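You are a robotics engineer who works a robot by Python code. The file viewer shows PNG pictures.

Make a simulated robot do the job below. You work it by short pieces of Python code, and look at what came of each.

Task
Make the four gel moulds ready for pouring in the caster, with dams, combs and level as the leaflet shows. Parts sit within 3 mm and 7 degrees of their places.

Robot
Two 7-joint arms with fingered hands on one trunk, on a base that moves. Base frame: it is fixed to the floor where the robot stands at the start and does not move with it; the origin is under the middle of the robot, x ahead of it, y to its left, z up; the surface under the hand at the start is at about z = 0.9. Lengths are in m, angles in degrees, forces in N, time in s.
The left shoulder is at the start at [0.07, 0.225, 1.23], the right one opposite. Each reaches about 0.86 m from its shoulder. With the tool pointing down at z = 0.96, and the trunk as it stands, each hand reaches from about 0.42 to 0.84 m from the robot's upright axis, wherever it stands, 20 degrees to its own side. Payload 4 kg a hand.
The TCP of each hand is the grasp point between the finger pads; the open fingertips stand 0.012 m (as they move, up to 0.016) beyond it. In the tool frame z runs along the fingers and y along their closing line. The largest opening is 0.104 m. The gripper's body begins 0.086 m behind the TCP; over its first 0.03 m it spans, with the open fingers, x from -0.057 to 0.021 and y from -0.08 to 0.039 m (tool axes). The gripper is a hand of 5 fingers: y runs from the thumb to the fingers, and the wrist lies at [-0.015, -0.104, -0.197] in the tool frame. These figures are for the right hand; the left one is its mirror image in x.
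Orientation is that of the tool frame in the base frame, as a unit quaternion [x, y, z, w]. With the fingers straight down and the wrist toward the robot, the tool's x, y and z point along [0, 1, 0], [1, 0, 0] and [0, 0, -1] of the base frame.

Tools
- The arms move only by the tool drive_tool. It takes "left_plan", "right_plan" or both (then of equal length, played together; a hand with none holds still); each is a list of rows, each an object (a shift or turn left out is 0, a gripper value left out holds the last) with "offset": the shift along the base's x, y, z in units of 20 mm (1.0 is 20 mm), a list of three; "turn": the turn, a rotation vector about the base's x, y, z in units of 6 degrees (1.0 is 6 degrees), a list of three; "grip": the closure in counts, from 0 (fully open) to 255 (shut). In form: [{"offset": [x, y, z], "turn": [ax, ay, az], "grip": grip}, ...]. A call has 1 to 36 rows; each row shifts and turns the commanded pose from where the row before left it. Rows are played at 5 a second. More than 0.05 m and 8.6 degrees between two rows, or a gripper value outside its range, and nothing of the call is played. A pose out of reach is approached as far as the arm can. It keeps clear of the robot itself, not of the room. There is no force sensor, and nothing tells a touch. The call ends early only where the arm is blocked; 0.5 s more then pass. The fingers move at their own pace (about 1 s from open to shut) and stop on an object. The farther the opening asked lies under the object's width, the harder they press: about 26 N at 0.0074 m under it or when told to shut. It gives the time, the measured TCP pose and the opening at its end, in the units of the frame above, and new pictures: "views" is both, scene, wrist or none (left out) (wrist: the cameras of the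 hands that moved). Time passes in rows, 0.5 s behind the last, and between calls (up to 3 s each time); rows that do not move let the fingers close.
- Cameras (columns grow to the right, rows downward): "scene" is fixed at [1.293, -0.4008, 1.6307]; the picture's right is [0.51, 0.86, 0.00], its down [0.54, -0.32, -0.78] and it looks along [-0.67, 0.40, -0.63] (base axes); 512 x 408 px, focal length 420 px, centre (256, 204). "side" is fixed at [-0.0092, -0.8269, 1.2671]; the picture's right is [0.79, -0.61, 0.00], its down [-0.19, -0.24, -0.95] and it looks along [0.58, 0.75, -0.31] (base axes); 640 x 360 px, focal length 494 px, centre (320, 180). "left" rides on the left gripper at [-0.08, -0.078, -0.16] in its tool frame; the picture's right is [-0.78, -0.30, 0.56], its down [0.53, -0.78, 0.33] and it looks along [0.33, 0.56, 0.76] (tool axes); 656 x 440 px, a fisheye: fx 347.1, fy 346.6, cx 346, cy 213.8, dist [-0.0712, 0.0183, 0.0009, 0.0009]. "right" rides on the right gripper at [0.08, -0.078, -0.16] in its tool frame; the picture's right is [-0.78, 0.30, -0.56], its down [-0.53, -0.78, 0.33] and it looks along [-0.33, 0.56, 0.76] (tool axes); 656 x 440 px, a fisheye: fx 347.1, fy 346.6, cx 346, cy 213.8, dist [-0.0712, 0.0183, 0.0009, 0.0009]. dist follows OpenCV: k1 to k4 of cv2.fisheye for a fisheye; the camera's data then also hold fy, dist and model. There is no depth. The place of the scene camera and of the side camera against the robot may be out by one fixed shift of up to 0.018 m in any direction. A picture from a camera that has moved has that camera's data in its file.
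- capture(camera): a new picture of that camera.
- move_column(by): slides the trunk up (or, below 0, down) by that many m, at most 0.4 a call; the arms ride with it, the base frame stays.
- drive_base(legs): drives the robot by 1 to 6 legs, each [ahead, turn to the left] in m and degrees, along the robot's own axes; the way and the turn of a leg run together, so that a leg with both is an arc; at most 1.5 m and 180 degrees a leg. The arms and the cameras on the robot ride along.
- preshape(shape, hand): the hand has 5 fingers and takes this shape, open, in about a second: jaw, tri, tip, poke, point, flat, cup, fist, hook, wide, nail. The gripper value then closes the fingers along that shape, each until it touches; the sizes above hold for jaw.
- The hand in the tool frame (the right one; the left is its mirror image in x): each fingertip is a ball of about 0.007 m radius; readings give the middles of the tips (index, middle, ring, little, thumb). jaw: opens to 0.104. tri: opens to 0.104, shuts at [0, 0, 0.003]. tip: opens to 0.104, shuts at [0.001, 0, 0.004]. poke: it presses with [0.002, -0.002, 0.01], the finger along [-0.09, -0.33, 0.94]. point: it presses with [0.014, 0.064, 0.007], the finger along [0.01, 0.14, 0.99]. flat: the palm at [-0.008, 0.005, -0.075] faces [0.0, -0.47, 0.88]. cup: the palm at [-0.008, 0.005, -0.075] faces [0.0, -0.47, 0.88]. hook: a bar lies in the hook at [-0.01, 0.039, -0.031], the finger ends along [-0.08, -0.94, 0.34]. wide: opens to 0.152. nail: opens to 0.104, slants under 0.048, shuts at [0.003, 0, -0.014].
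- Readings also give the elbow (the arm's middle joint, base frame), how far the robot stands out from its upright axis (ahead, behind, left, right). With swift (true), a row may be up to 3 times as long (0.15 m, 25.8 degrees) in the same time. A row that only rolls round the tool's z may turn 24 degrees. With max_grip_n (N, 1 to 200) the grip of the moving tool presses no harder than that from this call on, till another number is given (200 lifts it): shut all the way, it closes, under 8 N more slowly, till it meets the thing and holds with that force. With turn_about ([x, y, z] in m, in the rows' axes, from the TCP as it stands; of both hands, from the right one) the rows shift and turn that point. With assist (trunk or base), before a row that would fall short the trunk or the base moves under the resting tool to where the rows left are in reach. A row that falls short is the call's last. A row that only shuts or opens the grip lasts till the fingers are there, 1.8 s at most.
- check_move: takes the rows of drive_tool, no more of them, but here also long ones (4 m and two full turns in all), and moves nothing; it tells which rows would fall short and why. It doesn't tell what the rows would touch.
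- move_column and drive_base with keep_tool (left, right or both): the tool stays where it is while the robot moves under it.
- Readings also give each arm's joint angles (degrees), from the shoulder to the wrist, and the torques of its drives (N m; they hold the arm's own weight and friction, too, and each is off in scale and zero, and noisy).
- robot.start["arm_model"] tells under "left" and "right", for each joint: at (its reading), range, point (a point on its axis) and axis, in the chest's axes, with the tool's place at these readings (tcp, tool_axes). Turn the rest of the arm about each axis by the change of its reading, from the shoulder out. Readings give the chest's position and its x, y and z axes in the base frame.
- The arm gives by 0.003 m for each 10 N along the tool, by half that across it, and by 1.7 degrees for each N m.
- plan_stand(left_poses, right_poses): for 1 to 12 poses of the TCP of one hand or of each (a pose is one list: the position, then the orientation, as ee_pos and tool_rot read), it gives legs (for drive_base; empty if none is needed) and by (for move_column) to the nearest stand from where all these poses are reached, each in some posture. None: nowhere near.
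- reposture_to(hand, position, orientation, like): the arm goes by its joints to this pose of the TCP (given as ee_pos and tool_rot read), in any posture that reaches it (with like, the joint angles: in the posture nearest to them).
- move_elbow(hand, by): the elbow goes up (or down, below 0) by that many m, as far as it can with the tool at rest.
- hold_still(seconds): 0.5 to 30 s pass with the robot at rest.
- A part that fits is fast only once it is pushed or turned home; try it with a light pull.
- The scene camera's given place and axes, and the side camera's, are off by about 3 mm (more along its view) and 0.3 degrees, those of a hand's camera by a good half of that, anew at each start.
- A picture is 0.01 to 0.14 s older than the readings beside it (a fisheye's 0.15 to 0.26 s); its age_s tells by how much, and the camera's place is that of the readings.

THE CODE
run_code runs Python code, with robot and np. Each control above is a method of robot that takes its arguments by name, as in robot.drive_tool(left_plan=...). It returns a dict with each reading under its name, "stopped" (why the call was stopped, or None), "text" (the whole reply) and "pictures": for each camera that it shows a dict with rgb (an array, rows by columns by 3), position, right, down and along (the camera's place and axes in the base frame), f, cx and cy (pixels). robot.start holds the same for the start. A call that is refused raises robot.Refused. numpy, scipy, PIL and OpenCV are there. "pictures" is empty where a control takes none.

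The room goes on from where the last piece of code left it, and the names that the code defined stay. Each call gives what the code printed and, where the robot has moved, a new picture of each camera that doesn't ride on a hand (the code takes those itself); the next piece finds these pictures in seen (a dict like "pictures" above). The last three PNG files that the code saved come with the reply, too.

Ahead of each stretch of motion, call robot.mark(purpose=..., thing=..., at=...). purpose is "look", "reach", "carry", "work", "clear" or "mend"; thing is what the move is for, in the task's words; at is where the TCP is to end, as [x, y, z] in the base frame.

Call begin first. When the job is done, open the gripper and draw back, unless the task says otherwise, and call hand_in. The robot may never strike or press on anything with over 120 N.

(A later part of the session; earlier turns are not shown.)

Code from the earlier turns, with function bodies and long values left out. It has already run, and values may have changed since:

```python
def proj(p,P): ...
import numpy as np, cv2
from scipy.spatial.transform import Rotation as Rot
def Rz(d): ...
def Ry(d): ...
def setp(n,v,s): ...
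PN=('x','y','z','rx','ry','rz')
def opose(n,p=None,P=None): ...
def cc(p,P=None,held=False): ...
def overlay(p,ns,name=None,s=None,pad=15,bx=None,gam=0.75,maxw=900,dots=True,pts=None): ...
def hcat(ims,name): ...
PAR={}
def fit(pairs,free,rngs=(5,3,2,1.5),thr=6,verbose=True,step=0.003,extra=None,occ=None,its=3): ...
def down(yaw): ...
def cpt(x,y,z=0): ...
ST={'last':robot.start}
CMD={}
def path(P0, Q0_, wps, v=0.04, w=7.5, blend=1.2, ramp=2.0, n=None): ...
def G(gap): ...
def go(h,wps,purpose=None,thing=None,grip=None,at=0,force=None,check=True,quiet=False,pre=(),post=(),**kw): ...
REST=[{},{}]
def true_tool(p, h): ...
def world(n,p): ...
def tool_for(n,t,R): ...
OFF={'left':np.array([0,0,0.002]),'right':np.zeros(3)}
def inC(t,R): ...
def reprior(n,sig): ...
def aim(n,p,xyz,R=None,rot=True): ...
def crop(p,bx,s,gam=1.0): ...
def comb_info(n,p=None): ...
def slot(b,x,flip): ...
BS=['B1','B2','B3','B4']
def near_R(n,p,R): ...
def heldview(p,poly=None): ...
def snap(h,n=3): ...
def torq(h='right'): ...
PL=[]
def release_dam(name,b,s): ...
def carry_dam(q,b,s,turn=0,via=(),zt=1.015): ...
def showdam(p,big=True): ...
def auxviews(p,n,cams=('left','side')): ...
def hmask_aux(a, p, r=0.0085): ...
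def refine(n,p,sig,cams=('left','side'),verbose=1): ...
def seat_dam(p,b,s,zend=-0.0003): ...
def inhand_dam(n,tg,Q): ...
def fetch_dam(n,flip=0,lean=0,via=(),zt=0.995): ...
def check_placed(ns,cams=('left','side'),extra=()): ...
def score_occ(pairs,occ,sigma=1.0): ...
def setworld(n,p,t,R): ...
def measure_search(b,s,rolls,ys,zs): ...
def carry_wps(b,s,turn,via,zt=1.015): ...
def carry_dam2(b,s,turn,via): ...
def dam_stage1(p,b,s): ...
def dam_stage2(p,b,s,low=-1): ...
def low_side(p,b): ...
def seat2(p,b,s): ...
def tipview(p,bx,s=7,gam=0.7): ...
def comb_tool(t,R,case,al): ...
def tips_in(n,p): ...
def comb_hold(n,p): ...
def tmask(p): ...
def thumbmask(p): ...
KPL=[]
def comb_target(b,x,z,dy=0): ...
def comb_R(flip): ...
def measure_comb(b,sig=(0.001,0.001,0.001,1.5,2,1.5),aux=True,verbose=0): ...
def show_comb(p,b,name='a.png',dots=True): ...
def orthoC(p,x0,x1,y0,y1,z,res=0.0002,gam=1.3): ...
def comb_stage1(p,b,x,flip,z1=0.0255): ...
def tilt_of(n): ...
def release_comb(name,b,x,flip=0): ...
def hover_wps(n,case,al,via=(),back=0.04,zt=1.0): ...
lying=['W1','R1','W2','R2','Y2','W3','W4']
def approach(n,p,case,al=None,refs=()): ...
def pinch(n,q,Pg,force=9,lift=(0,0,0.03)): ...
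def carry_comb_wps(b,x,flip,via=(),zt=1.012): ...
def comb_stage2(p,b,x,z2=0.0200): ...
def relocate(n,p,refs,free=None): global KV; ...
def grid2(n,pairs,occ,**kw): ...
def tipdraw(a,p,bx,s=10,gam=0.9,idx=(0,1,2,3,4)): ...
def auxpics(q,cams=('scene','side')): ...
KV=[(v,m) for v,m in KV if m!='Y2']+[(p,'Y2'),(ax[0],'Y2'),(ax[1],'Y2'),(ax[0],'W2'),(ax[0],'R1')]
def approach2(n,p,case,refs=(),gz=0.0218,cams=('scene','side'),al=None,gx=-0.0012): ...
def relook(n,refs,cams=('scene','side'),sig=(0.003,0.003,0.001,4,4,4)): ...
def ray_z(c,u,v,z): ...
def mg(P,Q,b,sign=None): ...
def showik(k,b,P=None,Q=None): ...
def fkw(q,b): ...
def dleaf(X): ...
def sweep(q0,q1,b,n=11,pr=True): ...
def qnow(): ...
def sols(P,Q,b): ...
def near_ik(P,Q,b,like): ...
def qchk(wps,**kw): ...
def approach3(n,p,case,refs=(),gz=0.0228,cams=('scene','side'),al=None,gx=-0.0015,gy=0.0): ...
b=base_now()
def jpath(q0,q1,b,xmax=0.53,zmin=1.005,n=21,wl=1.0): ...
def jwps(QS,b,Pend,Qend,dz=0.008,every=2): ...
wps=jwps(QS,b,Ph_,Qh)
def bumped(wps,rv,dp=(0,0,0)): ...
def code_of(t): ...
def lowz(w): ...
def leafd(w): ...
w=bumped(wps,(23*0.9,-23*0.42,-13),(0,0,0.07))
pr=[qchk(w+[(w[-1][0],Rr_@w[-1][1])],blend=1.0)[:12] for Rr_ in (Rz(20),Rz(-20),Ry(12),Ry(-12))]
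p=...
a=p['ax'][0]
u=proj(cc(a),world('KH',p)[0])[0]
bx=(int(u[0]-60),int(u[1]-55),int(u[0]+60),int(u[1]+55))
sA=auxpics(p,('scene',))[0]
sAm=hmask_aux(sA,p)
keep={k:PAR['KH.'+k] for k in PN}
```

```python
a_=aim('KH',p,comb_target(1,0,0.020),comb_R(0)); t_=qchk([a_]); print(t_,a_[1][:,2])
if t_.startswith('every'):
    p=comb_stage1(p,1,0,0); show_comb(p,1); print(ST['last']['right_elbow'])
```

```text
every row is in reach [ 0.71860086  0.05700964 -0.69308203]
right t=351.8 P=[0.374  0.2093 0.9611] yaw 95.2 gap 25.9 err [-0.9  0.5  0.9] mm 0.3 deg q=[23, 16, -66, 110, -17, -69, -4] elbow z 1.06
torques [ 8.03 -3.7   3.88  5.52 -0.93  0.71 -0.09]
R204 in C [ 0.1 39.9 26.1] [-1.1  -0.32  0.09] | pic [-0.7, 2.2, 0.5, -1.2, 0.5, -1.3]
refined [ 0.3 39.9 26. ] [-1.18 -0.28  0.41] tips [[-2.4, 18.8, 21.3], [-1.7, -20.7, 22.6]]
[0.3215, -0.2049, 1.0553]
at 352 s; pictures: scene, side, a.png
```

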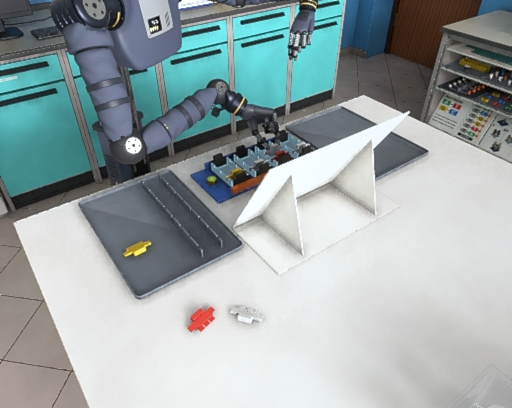

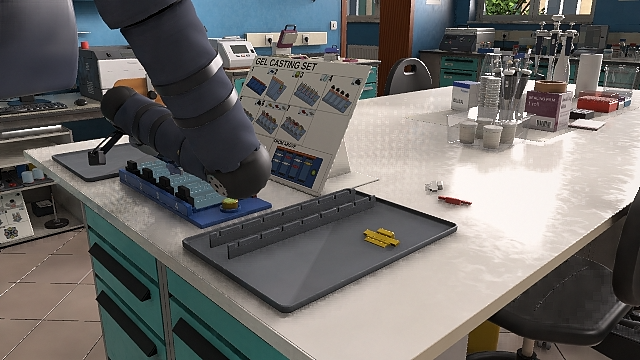

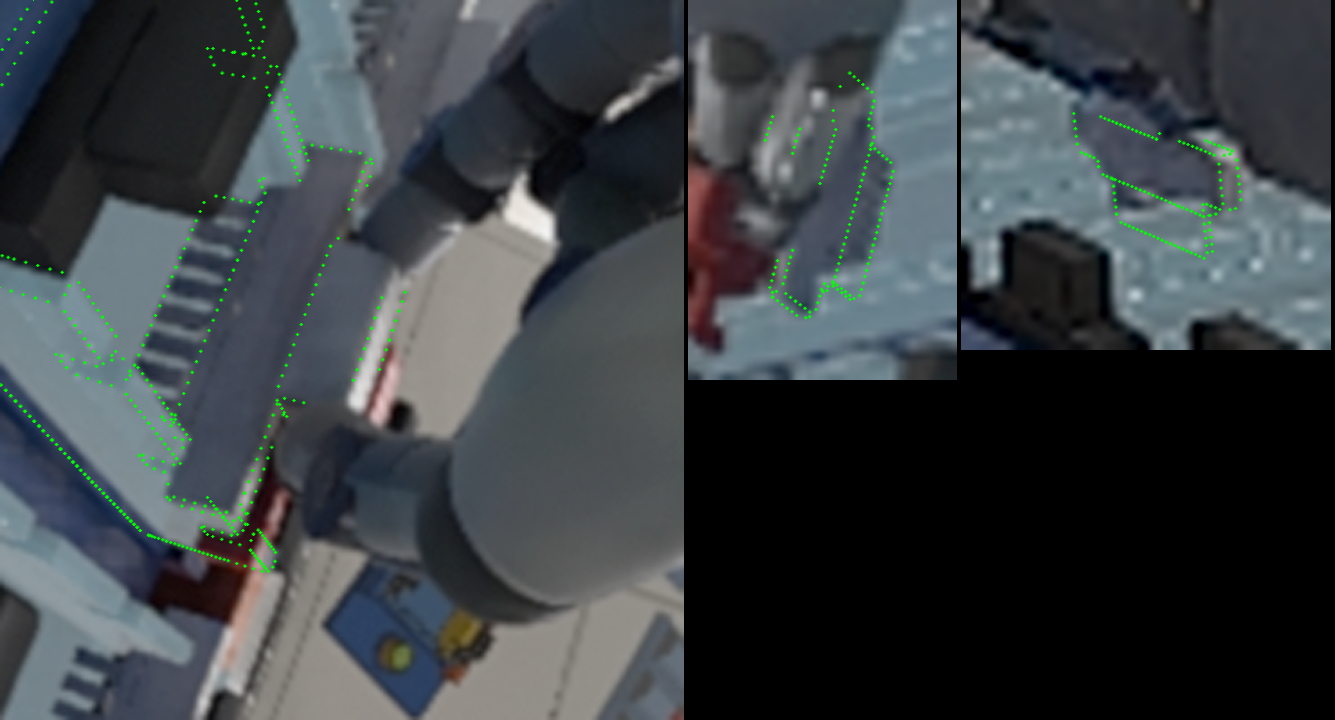

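```python
p=comb_stage2(p,1,0); show_comb(p,1)
```

```text
right t=353.4 P=[0.3748 0.21   0.9537] yaw 95.3 gap 26.2 err [ 0.4  1.5 -0.4] mm 0.4 deg q=[22, 16, -66, 109, -18, -68, -3] elbow z 1.06
torques [ 8.04 -2.64  2.91  5.37 -0.68  0.61  0.  ]
R207 in C [-0.  40.6 20.5] [ 0.02 -2.2   0.2 ] | pic [0.7, 2.1, 1.6, -0.4, 1.4, -1.5]
refined [ 0.1 40.7 20.6] [ 0.27 -2.35  0.22] tips [[-2.5, 19.7, 20.5], [-1.3, -20.3, 22.7]]
at 353 s; pictures: scene, side, a.png
```

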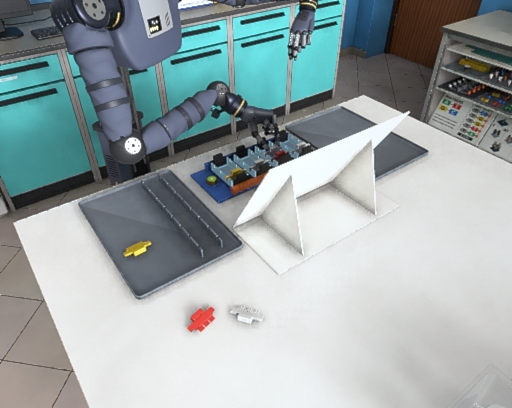

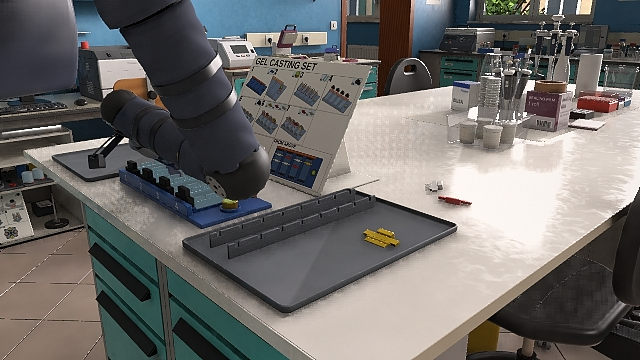

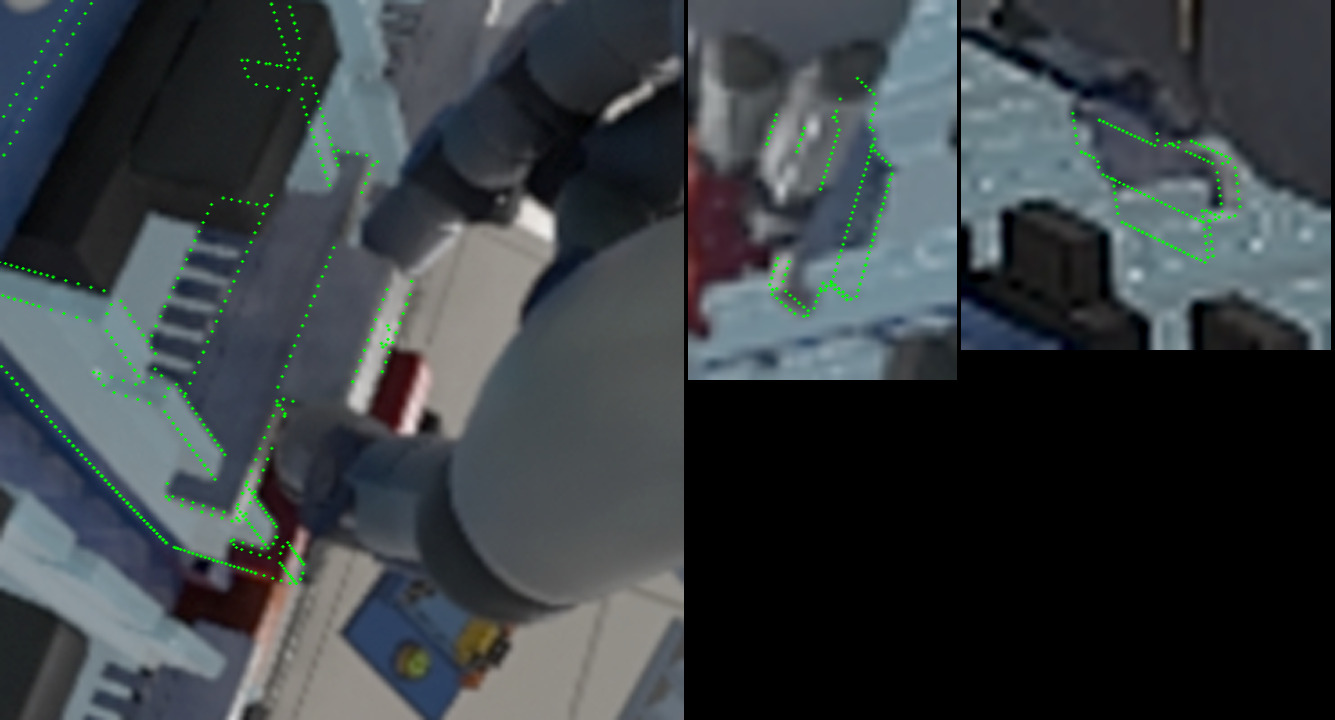

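```python
def slerpQ(Q0,Q1,s): return Rot.from_rotvec(Rot.from_matrix(Q1@Q0.T).as_rotvec()*s).as_matrix()@Q0
OFF['right']=np.array([0.001,0,0.0005])
Pc,Qc=CMD['right']
for al in (31,34,37):
    Pg,Qg=comb_tool(*opose('R1'),'B',al); Ps,Qs=comb_tool(*slot(2,0,1),'B',al)
    w1=hover_wps('R1','B',al,via=[((0.50,-0.13,1.01),slerpQ(Qc,Qg,0.6))])
    w2=[(Pg,Qg),(Pg+[-0.01,0,0.09],Qg),((0.54,-0.2,1.012),slerpQ(Qg,Qs,0.4)),((Ps[0],Ps[1],1.012),Qs),(Ps,Qs)]
    print(al,'lean %.0f'%np.degrees(np.arccos(-Qg[2,2])),qchk(w1+[(Pg,Qg)]),'|',qchk(w1+[(Pg+[0.02,0,0],Qg)])[:12],'|',qchk(w1+w2))
    ps=path(Pc,Qc,w1+w2)[0]; print('   leaf %.3f'%leafd(ps),len(path(Pc,Qc,w1)[0]))
    showik('pick',b,Pg,Qg); showik('place',b,Ps,Qs)
```

```text
31 lean 47 every row is in reach | every row is | every row is in reach
   leaf 0.098 22
pick   32 [35, 32, 50, 34, -131, 82, 22] e[0.42, -0.28, 1.13]   19 [27, 43, 11, 34, 91, -69, -153] e[0.41, -0.34, 1.14]
place   30 [79, 37, -117, 89, -39, 32, 140] e[0.5, -0.22, 1.29]   55 [45, 38, -66, 89, 98, -57, -20] e[0.44, -0.26, 1.16]
34 lean 44 every row is in reach | right hand w | every row is in reach
   leaf 0.096 22
pick   30 [37, 33, 48, 32, -133, 82, 25] e[0.42, -0.28, 1.14]   22 [29, 43, 9, 32, 89, -71, -150] e[0.41, -0.33, 1.15]
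place   31 [78, 37, -116, 86, -35, 35, 137] e[0.5, -0.22, 1.28]   58 [49, 39, -72, 86, 106, -55, -23] e[0.45, -0.26, 1.18]
37 lean 41 every row is in reach | right hand w | every row is in reach
   leaf 0.085 22
pick   28 [39, 34, 47, 30, -135, 82, 27] e[0.43, -0.28, 1.15]   24 [32, 45, 2, 30, 92, -71, -148] e[0.42, -0.33, 1.16]
place   33 [74, 38, -110, 84, -38, 40, 139] e[0.49, -0.23, 1.26]   55 [45, 37, -66, 84, 105, -60, -24] e[0.44, -0.26, 1.16]
at 353 s; pictures: scene, side
```

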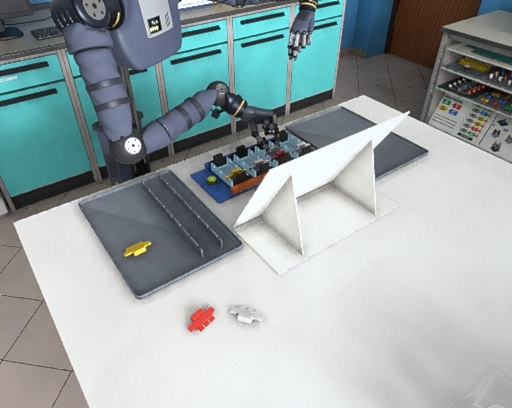

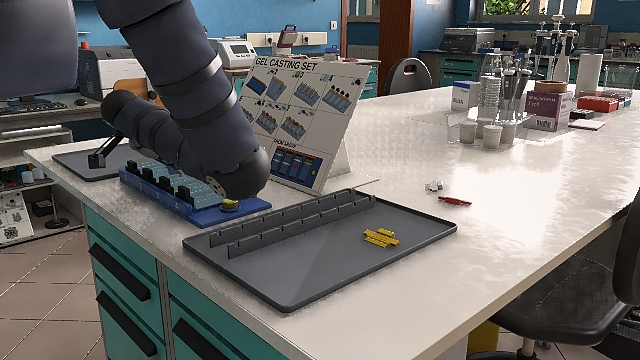

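```python
release_comb('K2m',1,0)
al=32; Pg,Qg=comb_tool(*opose('R1'),'B',al); Pc,Qc=CMD['right']
go('right',hover_wps('R1','B',al,via=[((0.50,-0.13,1.01),slerpQ(Qc,Qg,0.6))]),'reach','comb',grip=G(0.039),at=4,post=REST)
p=snap('right')
s7,s8=auxpics(p); ax=[hmask_aux(a,p) for a in (s7,s8)]
KV=KV+[(ax[0],'R1'),(ax[0],'W1')]
relocate('R1',p,['W1']); print(comb_info('W1'))
hcat([overlay(p,['R1','W1'],maxw=600,pad=30),crop(p,(0,0,656,440),1,0.8)],'a.png')
V=check_placed(['K2m'])
hcat([overlay(v,['K2m'],maxw=500,pad=20) for v in V],'b.png')
```

```text
right t=354.9 P=[0.3749 0.2085 0.954 ] yaw 95.3 gap 38.3 err [ 0.5 -0.  -0.1] mm 0.2 deg q=[22, 16, -66, 109, -18, -68, -3] elbow z 1.06
right t=361.1 P=[ 0.7705 -0.2441  0.9496] yaw 110.3 gap 38.4 err [-0.4  1.   1.2] mm 0.2 deg q=[17, 56, -9, 49, 117, -59, -145] elbow z 1.18
pic.R210.0=-0.0 pic.R210.1=0.6 pic.R210.2=-0.5 pic.R210.3=-0.9 pic.R210.4=0.2 pic.R210.5=-0.0
R1 handle [ 0.7913 -0.2374  0.9078] phi -159.7 tilt 12.0 roll -0.3 [[-32.9, -27.4, 43.5], [-32.8, 26.7, 44.4]]
W1 handle [ 0.8481 -0.156   0.9078] phi -49.2 tilt 7.9 roll 1.8
K2m [ 0.2 40.  20.2] [ 0.23 -0.24 -0.05]
at 361 s; pictures: scene, side, a.png, b.png
```

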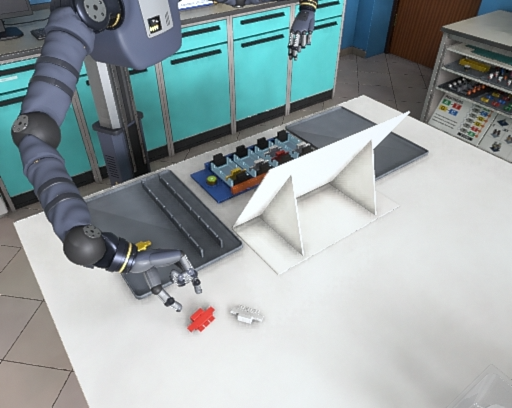

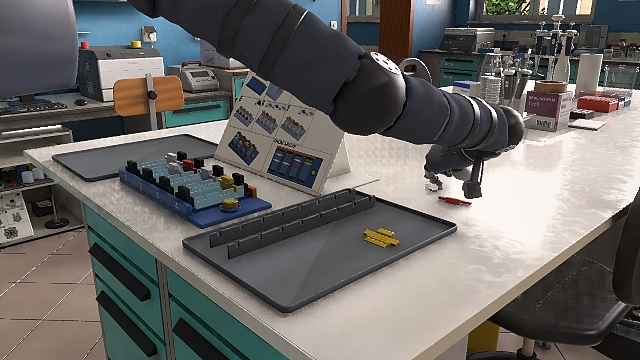

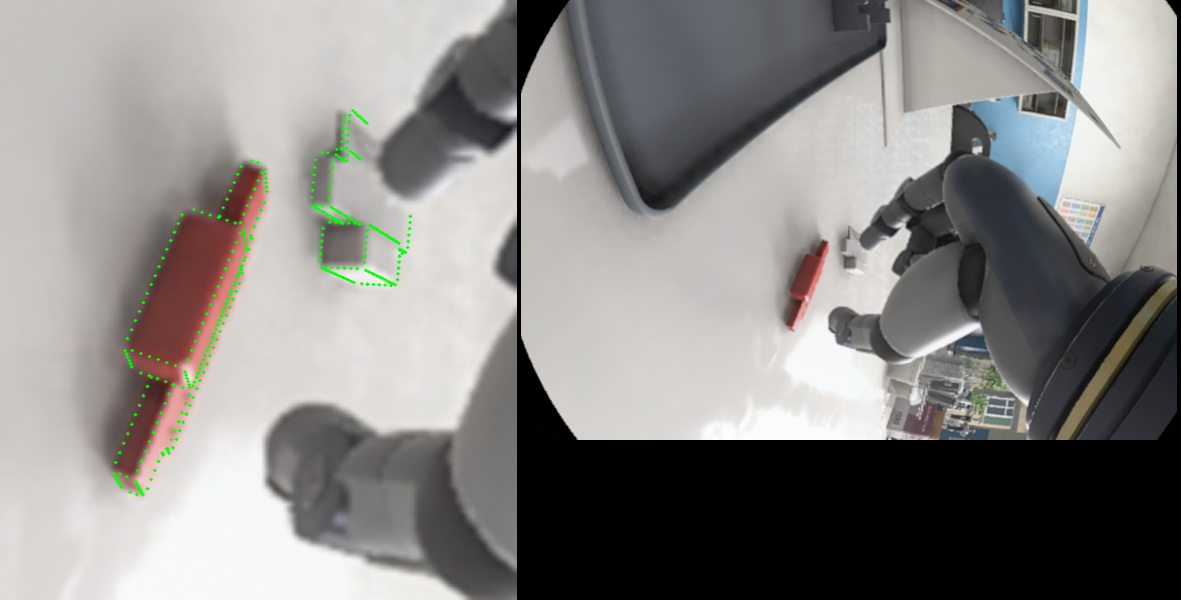

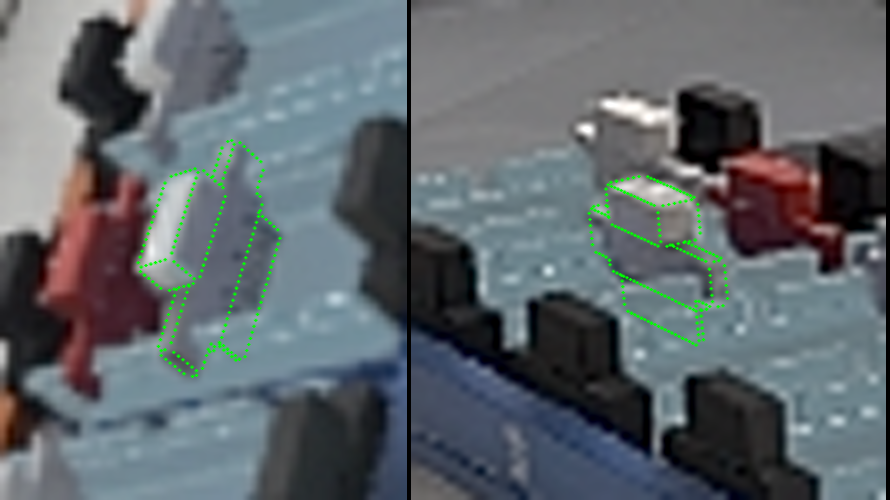

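```python
q,Pg,Qg=approach3('R1',p,'B',refs=['W1'],gz=0.0228,gx=-0.0018,gy=-0.0003)
```

```text
alpha 32.3
right t=363.1 P=[ 0.7824 -0.24    0.9139] yaw 110.3 gap 38.4 err [-1.5 -0.2  0.2] mm 0.4 deg q=[27, 50, -12, 34, 114, -63, -153] elbow z 1.17
pic.R215.0=-0.2 pic.R215.1=0.4 pic.R215.2=-0.4 pic.R215.3=-0.7 pic.R215.4=0.1 pic.R215.5=0.1
[[-2.6, -27.4, 23.6], [-2.6, 26.7, 24.6]]
at 363 s; pictures: scene, side, a.png
```

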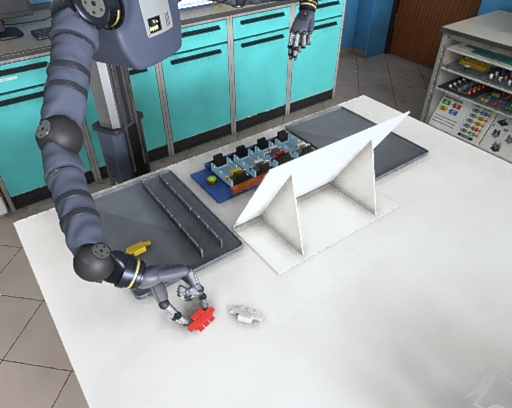

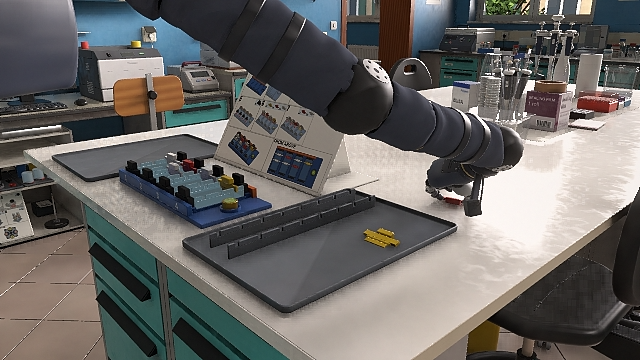

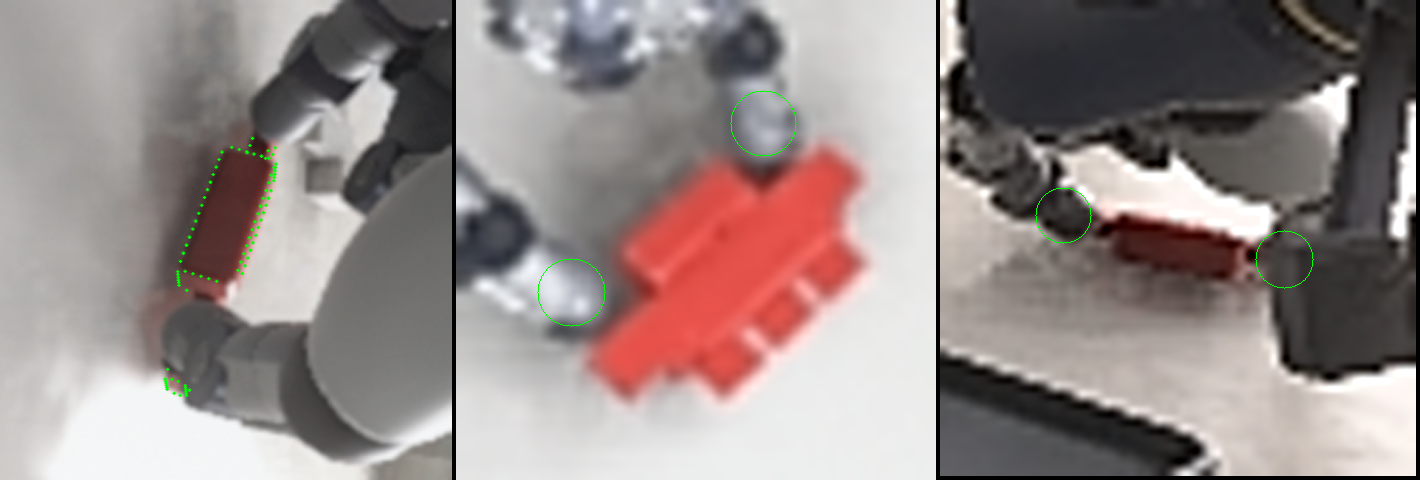

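```python
t,R=opose('R1'); Pm,Qm=true_tool(q,'right')
Pg=Pm+R@[0.0012,0,-0.0026]
p=pinch('R1',q,Pg)
```

```text
right t=365.0 P=[ 0.7862 -0.2392  0.9131] yaw 110.3 gap 25.3 err [ 0.2 -0.2  1.1] mm 0.4 deg q=[28, 50, -12, 32, 114, -64, -154] elbow z 1.17
[[0.0012, 0.0175, 0.0041], [-0.0001, -0.0216, 0.0024]]
right t=366.6 P=[ 0.7863 -0.2387  0.9432] yaw 110.2 gap 25.6 err [0.3 0.3 1.2] mm 0.4 deg q=[24, 54, -14, 42, 117, -61, -148] elbow z 1.18
R218/KH n56 m0.12
KH.x=-8.7(0.9) KH.y=1.1(0.7) KH.z=23.1(1.5) KH.rx=0.0(2.7) KH.ry=-3.8(0.9) KH.rz=1.6(0.5)
[[-0.9, -16.4, 21.4], [-1.7, 22.8, 22.2]] KH handle [ 0.7915 -0.2351  0.9374] phi -159.7 tilt 15.9 roll 1.3
at 367 s; pictures: scene, side, a.png
```

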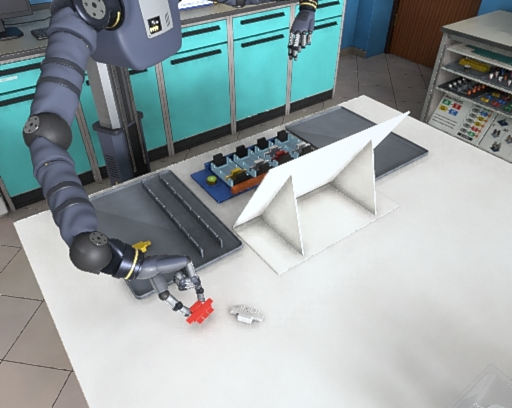

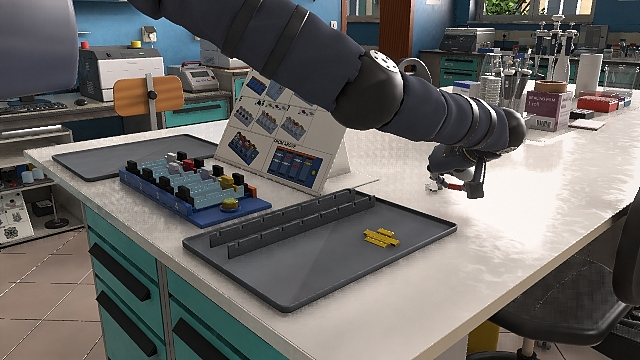

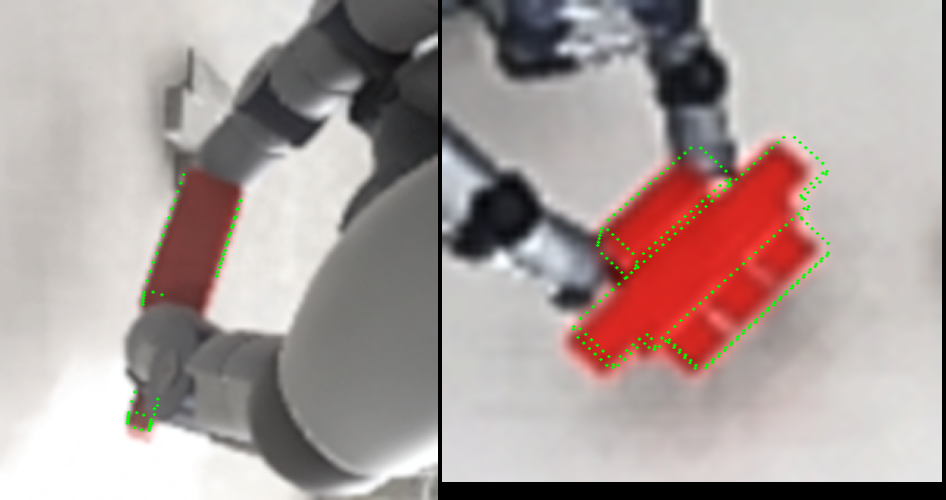

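```python
lying.remove('R1')
setp('KH.y',-0.002,0.001); setp('KH.ry',-1,3); setp('KH.rz',0,2); setp('KH.rx',0,2)
A=auxpics(p); ax=[hmask_aux(a,p) for a in A]
fit([(p['held'],'KH')]+[(a,'KH') for a in ax],['KH.'],rngs=(2,1.5,1.2),step=0.002,thr=4); print(tips_in('KH',p),comb_info('KH',p))
hcat([overlay(p['held'],['KH'],bx=(270,200,410,360),maxw=500),overlay(A[0],['KH'],maxw=500,pad=14),overlay(A[1],['KH'],maxw=500,pad=14)],'b.png')
OFF['right']=np.array([0.001,0,0.001])
Pc,Qc=CMD['right']; Ph,Qh=tool_for('KH',cpt(*comb_target(2,0,0.036)),comb_R(1))
w=carry_comb_wps(2,0,1,via=[((0.54,-0.2,1.012),slerpQ(Qc,Qh,0.4))])
print(qchk(w,blend=1.0),'leaf %.3f'%leafd(path(Pc,Qc,w,blend=1.0)[0]))
```

```text
R218/KH n30 m0.23 A220/KH n182 m0.35 A221/KH n45 m0.21
KH.x=-8.2(0.4) KH.y=-1.8(0.4) KH.z=21.9(0.4) KH.rx=-1.0(0.9) KH.ry=-3.4(1.0) KH.rz=1.2(0.6)
[[-0.8, -19.6, 19.8], [-1.8, 19.5, 21.3]] KH handle [ 0.7915 -0.2385  0.9378] phi -158.6 tilt 15.5 roll 0.6
[0.392 0.131 0.969] 94 [-0.48 -0.05 -0.88]
every row is in reach leaf 0.110
at 367 s; pictures: scene, side, b.png
```

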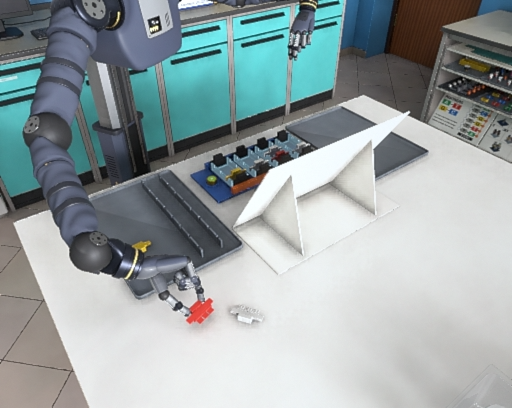

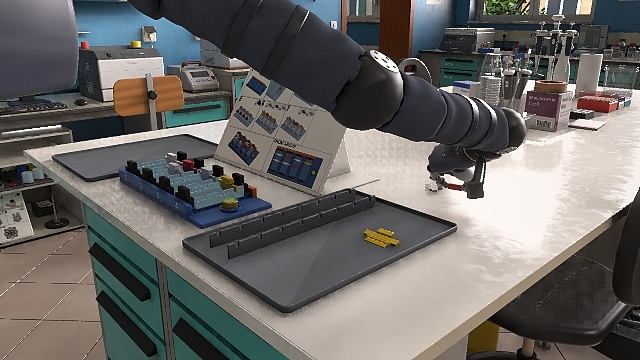

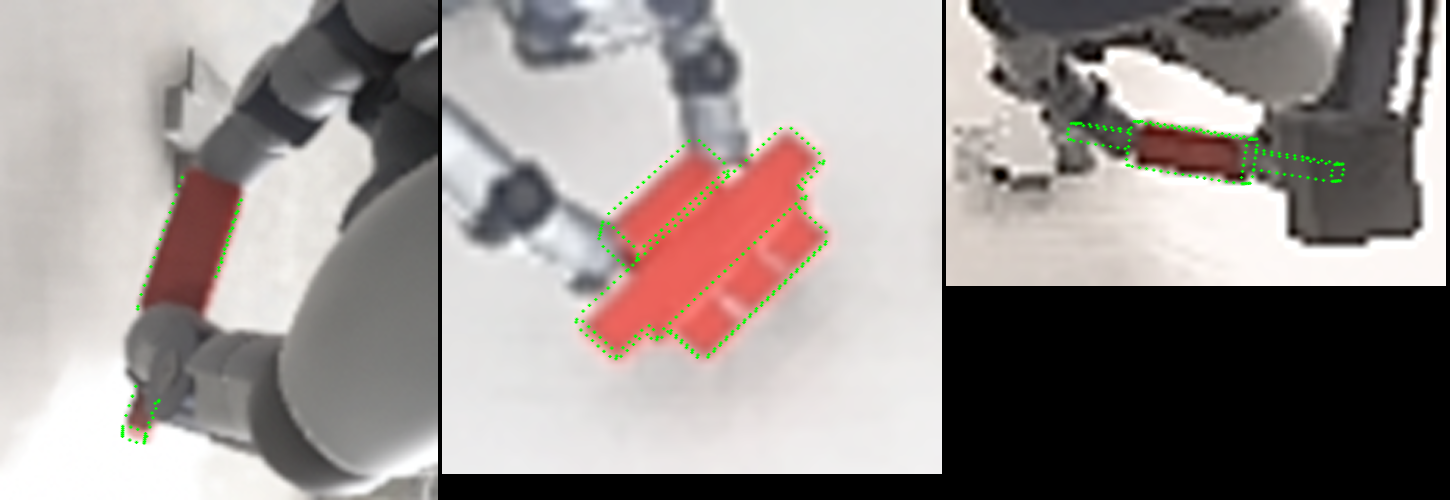

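```python
t0_,R0_=opose('KH'); piv=t0_+R0_@[0,0,0.021]; setp('KH.ry',-1.5,3); t1_,R1_=opose('KH'); d=piv-(t1_+R1_@[0,0,0.021])
for k,v in zip('xyz',d): PAR['KH.'+k]+=v
Ph,Qh=tool_for('KH',cpt(*comb_target(2,0,0.036)),comb_R(1))
go('right',carry_comb_wps(2,0,1,via=[((0.54,-0.2,1.012),slerpQ(Qc,Qh,0.4))]),'carry','comb',post=REST,blend=1.0)
p=measure_comb(2,sig=(0.0015,0.001,0.0015,2,4,2)); show_comb(p,2)
print(np.array(comb_target(2,0,0.036))*1000)
```

```text
[0.392 0.131 0.969] 94 [-0.51 -0.05 -0.86]
right t=372.0 P=[0.3916 0.1293 0.9699] yaw 93.6 gap 23.9 err [-0.9 -1.4  1.1] mm 0.2 deg q=[30, 29, -39, 91, 80, -75, -16] elbow z 1.10
R222 in C [  0.9 -40.   35.9] [  0.72  -1.28 179.54] | pic [0.4, 1.2, 0.2, -1.3, -0.7, 0.2]
refined [  1.  -39.8  35.8] [  0.66  -0.93 179.29] tips [[-0.2, -19.5, 19.3], [-0.8, 19.2, 20.7]]
[  0.03494528 -40.5581882   36.        ]
at 372 s; pictures: scene, side, a.png
```

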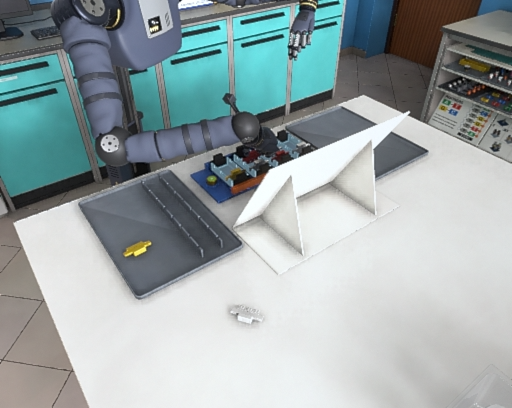

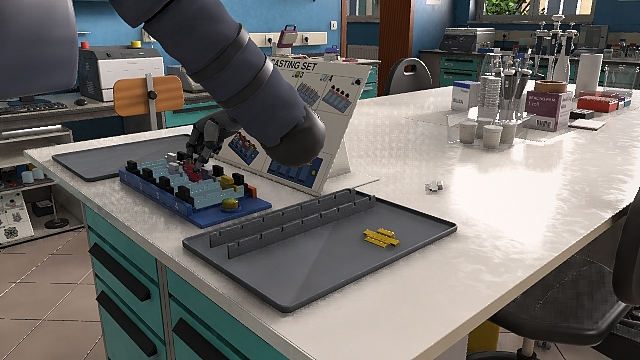

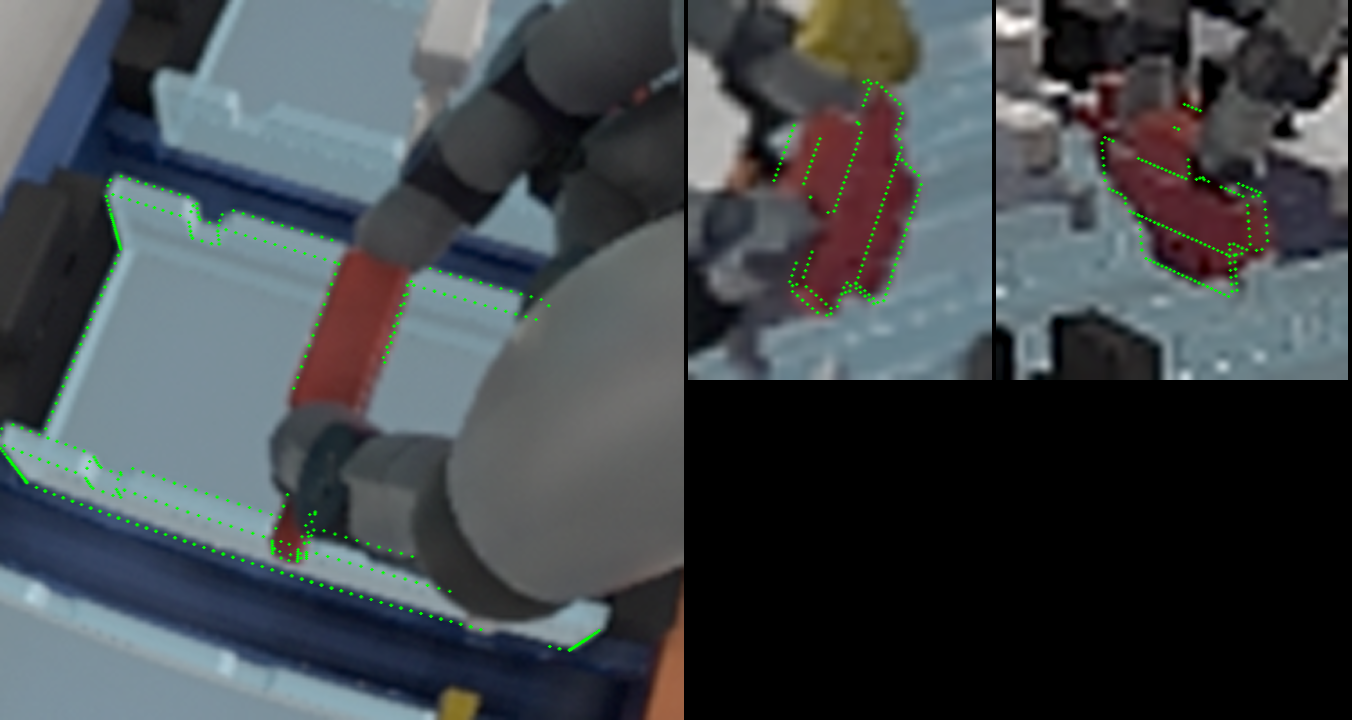

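```python
a_=aim('KH',p,comb_target(2,0,0.020),comb_R(1)); t_=qchk([a_]); print(t_,a_[1][:,2])
if t_.startswith('every'):
    p=comb_stage1(p,2,0,1); show_comb(p,2)
    P,Q=true_tool(p,'right'); c_,Rc=opose('C'); print(((P+p['tips']['right']@Q.T-c_)@Rc*1000).round())
```

```text
every row is in reach [-0.49660992 -0.04332882 -0.86689169]
right t=373.7 P=[0.3914 0.1294 0.9591] yaw 94.4 gap 23.6 err [ 0.2 -0.2  0.5] mm 0.4 deg q=[29, 29, -39, 91, 80, -74, -19] elbow z 1.10
torques [12.11  0.55  4.79  3.56  0.5   0.44 -0.15]
R225 in C [ -0.5 -40.8  25.9] [  -0.49   -0.48 -178.54] | pic [0.5, 0.4, -1.0, 1.4, -0.9, -1.5]
refined [ -0.3 -40.8  25.9] [  -0.78   -0.12 -178.5 ] tips [[-1.0, -20.2, 18.4], [-0.8, 19.2, 19.5]]
[[  0. -21.  45.]
 [ 38. -42.  95.]
 [ 57. -45.  92.]
 [ 69. -46.  91.]
 [  1. -60.  45.]]
at 374 s; pictures: scene, side, a.png
```

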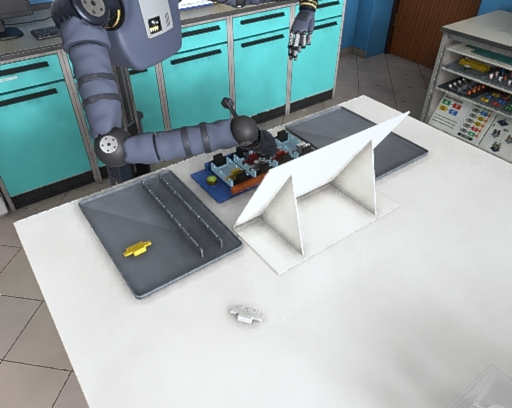

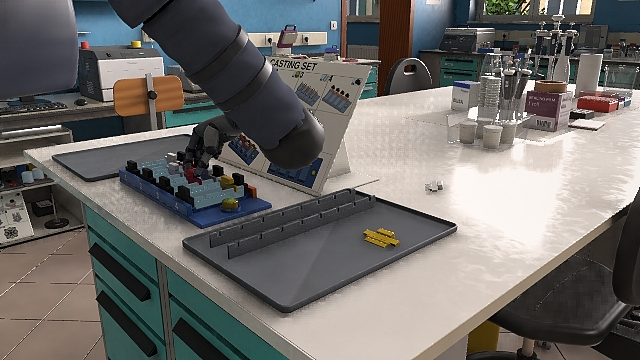

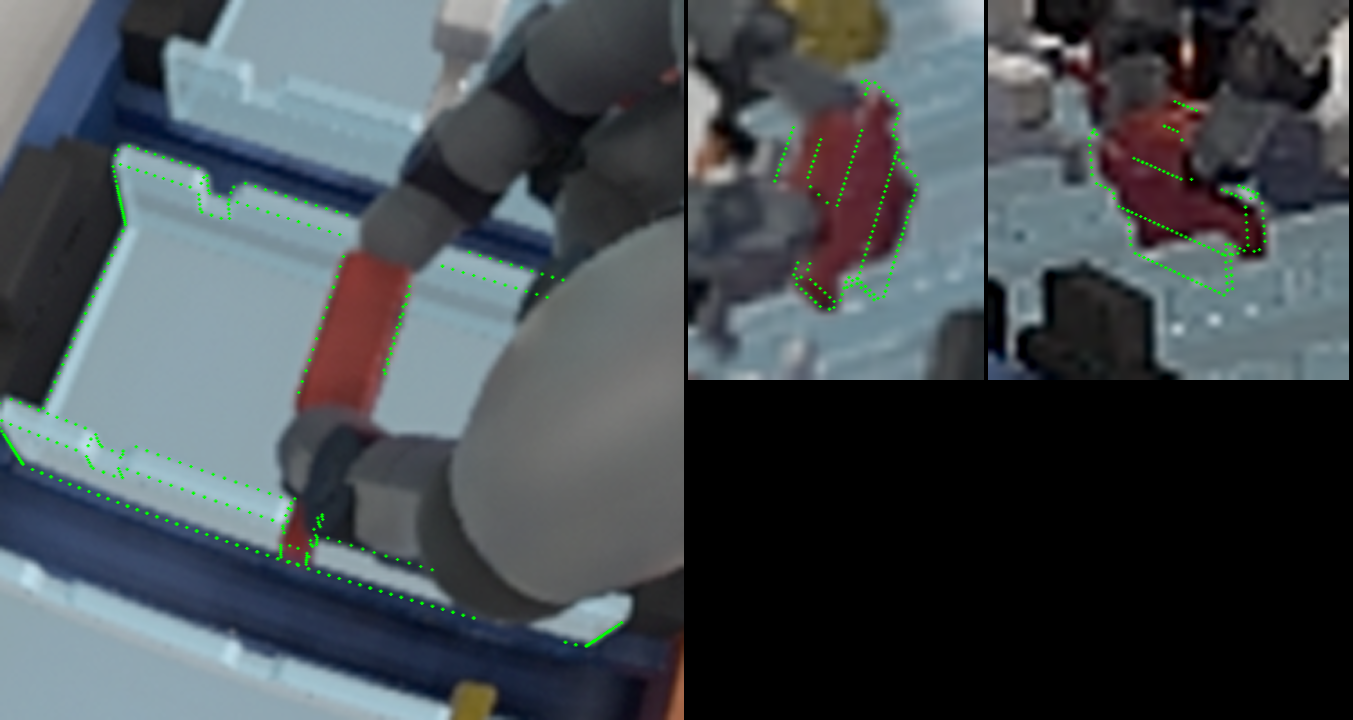

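```python
p=comb_stage2(p,2,0,z2=0.0206); show_comb(p,2)
```

```text
right t=375.2 P=[0.3921 0.1303 0.955 ] yaw 94.4 gap 23.6 err [0.5 0.4 1.7] mm 0.4 deg q=[29, 29, -39, 90, 80, -74, -20] elbow z 1.10
torques [11.03  1.42  3.53  3.62  0.29  0.3  -0.15]
R228 in C [ -0.1 -40.   21.9] [  -0.71   -0.36 -179.  ] | pic [0.0, 0.6, 0.1, 1.4, -0.7, 0.2]
refined [ -0.  -40.1  22. ] [  -0.81   -0.29 -179.15] tips [[-1.3, -19.6, 19.1], [-0.6, 19.8, 20.1]]
at 375 s; pictures: scene, side, a.png
```

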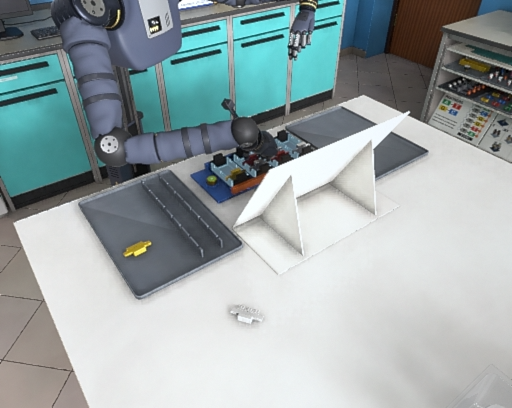

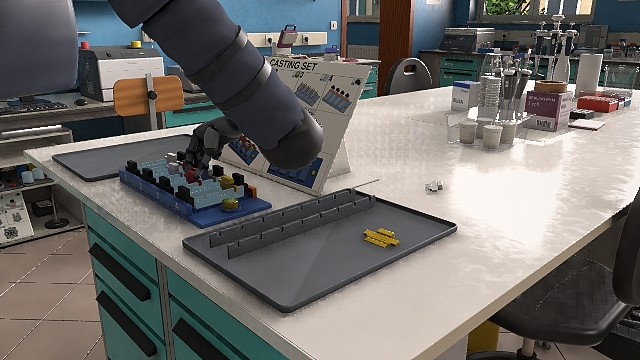

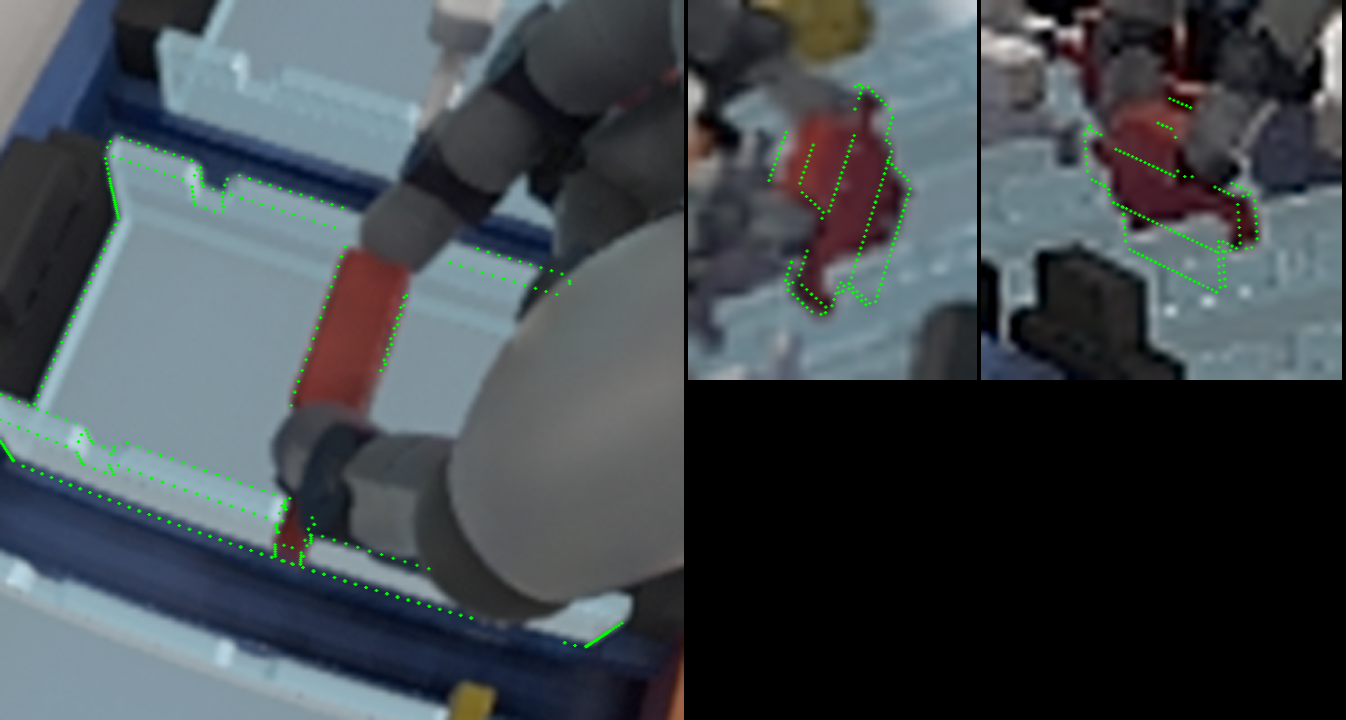

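```python
print(ST['last']['stands out'],ST['last']['trunk travel left (down, up)'],ST['last']['left_ee_pos'],ST['last']['left_elbow'])
for al in (48,52):
  Pg,Qg=comb_tool(*opose('W1'),'A',al); Ps,Qs=comb_tool(*slot(0,0,0),'A',al)
  print('alpha',al,'lean',np.degrees(np.arccos(-Qg[2,2])).round(),Pg.round(3),'wrist',(Pg+Qg@[-0.015,-0.104,-0.197]).round(3))
  for y in (-0.24,-0.29):
    for hd in (65,75,85,95):
        x=-0.012-0.089*y
        print(' y',y,'hd',hd,'pick',[int(mg(Pg,Qg,(x,y,hd,dz),-1)) for dz in (-0.08,-0.04,0,0.04)],'place',[int(mg(Ps,Qs,(x,y,hd,dz),-1)) for dz in (0,0.06,0.12)])
```

```text
[0.544, 0.27, 0.602, 0.452] [-0.844, 0.096] [0.0913, 0.4855, 1.1009] [-0.2317, 0.4293, 1.2344]
alpha 48 lean 34.0 [ 0.85  -0.159  0.912] wrist [ 0.849 -0.323  1.064]
 y -0.24 hd 65 pick [39, 34, 26, -99] place [35, 37, 40]
 y -0.24 hd 75 pick [37, 32, 23, -99] place [31, 36, 41]
 y -0.24 hd 85 pick [27, 19, -99, -99] place [27, 31, 41]
 y -0.24 hd 95 pick [-99, -99, -99, -99] place [23, 29, 36]
 y -0.29 hd 65 pick [42, 38, 32, 20] place [37, 36, 33]
 y -0.29 hd 75 pick [42, 39, 32, 21] place [36, 38, 41]
 y -0.29 hd 85 pick [37, 32, 24, -99] place [32, 37, 42]
 y -0.29 hd 95 pick [21, -99, -99, -99] place [29, 34, 42]
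alpha 52 lean 30.0 [ 0.85  -0.159  0.912] wrist [ 0.841 -0.315  1.072]
 y -0.24 hd 65 pick [44, 40, 34, 25] place [32, 34, 38]
 y -0.24 hd 75 pick [38, 39, 33, 22] place [28, 35, 40]
 y -0.24 hd 85 pick [35, 31, 22, -99] place [25, 31, 40]
 y -0.24 hd 95 pick [12, -99, -99, -99] place [22, 29, 37]
 y -0.29 hd 65 pick [47, 44, 38, 30] place [36, 35, 32]
 y -0.29 hd 75 pick [43, 44, 39, 31] place [33, 36, 41]
 y -0.29 hd 85 pick [43, 39, 33, 23] place [29, 37, 41]
 y -0.29 hd 95 pick [27, 26, 13, -99] place [26, 33, 42]
at 375 s; pictures: none, as the robot has not moved
```

```python
release_comb('K3m',2,0)
Pc,Qc=CMD['right']
Qn=slerpQ(Qc,down(60),0.5)
go('right',[(Pc+[0,0,0.02]-Qc[:,2]*0.004,None,2),(Pc+[0.01,-0.01,0.06],Qc),((0.43,0.03,1.05),Qn)],'clear','comb',post=REST)
V=check_placed(['K3m','K2m','K1f','K2f','K3f','K4f'])
hcat([overlay(v,['K3m','K3f','K2m'],maxw=700,pad=14) for v in V],'b.png')
print(ST['last']['right_elbow'])
```

```text
right t=376.7 P=[0.3909 0.1295 0.9534] yaw 94.5 gap 39.6 err [-0.7 -0.4  0.1] mm 0.4 deg q=[29, 29, -39, 90, 80, -74, -20] elbow z 1.10
right t=378.9 P=[0.4298 0.0306 1.0503] yaw 77.2 gap 39.9 err [-0.2  0.6  0.3] mm 0.2 deg q=[21, 50, -26, 122, 71, -73, 6] elbow z 1.15
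K3m [  0.2 -40.1  20.6] [-0.74 -0.64 -0.4 ]
K2m [ 0.5 40.3 20. ] [-0.05 -0.59 -0.3 ]
K1f [ 36.  121.2  20.6] [-1.27 -0.68  1.01]
K2f [35.4 40.4 20.2] [ 0.07 -0.3   0.09]
K3f [ 35.4 -39.8  19.7] [-0.29  0.23 -0.45]
K4f [  35.3 -120.5   20.1] [ 0.28 -0.1   0.48]
[0.3886, -0.3672, 1.1533]
at 379 s; pictures: scene, side, b.png
```

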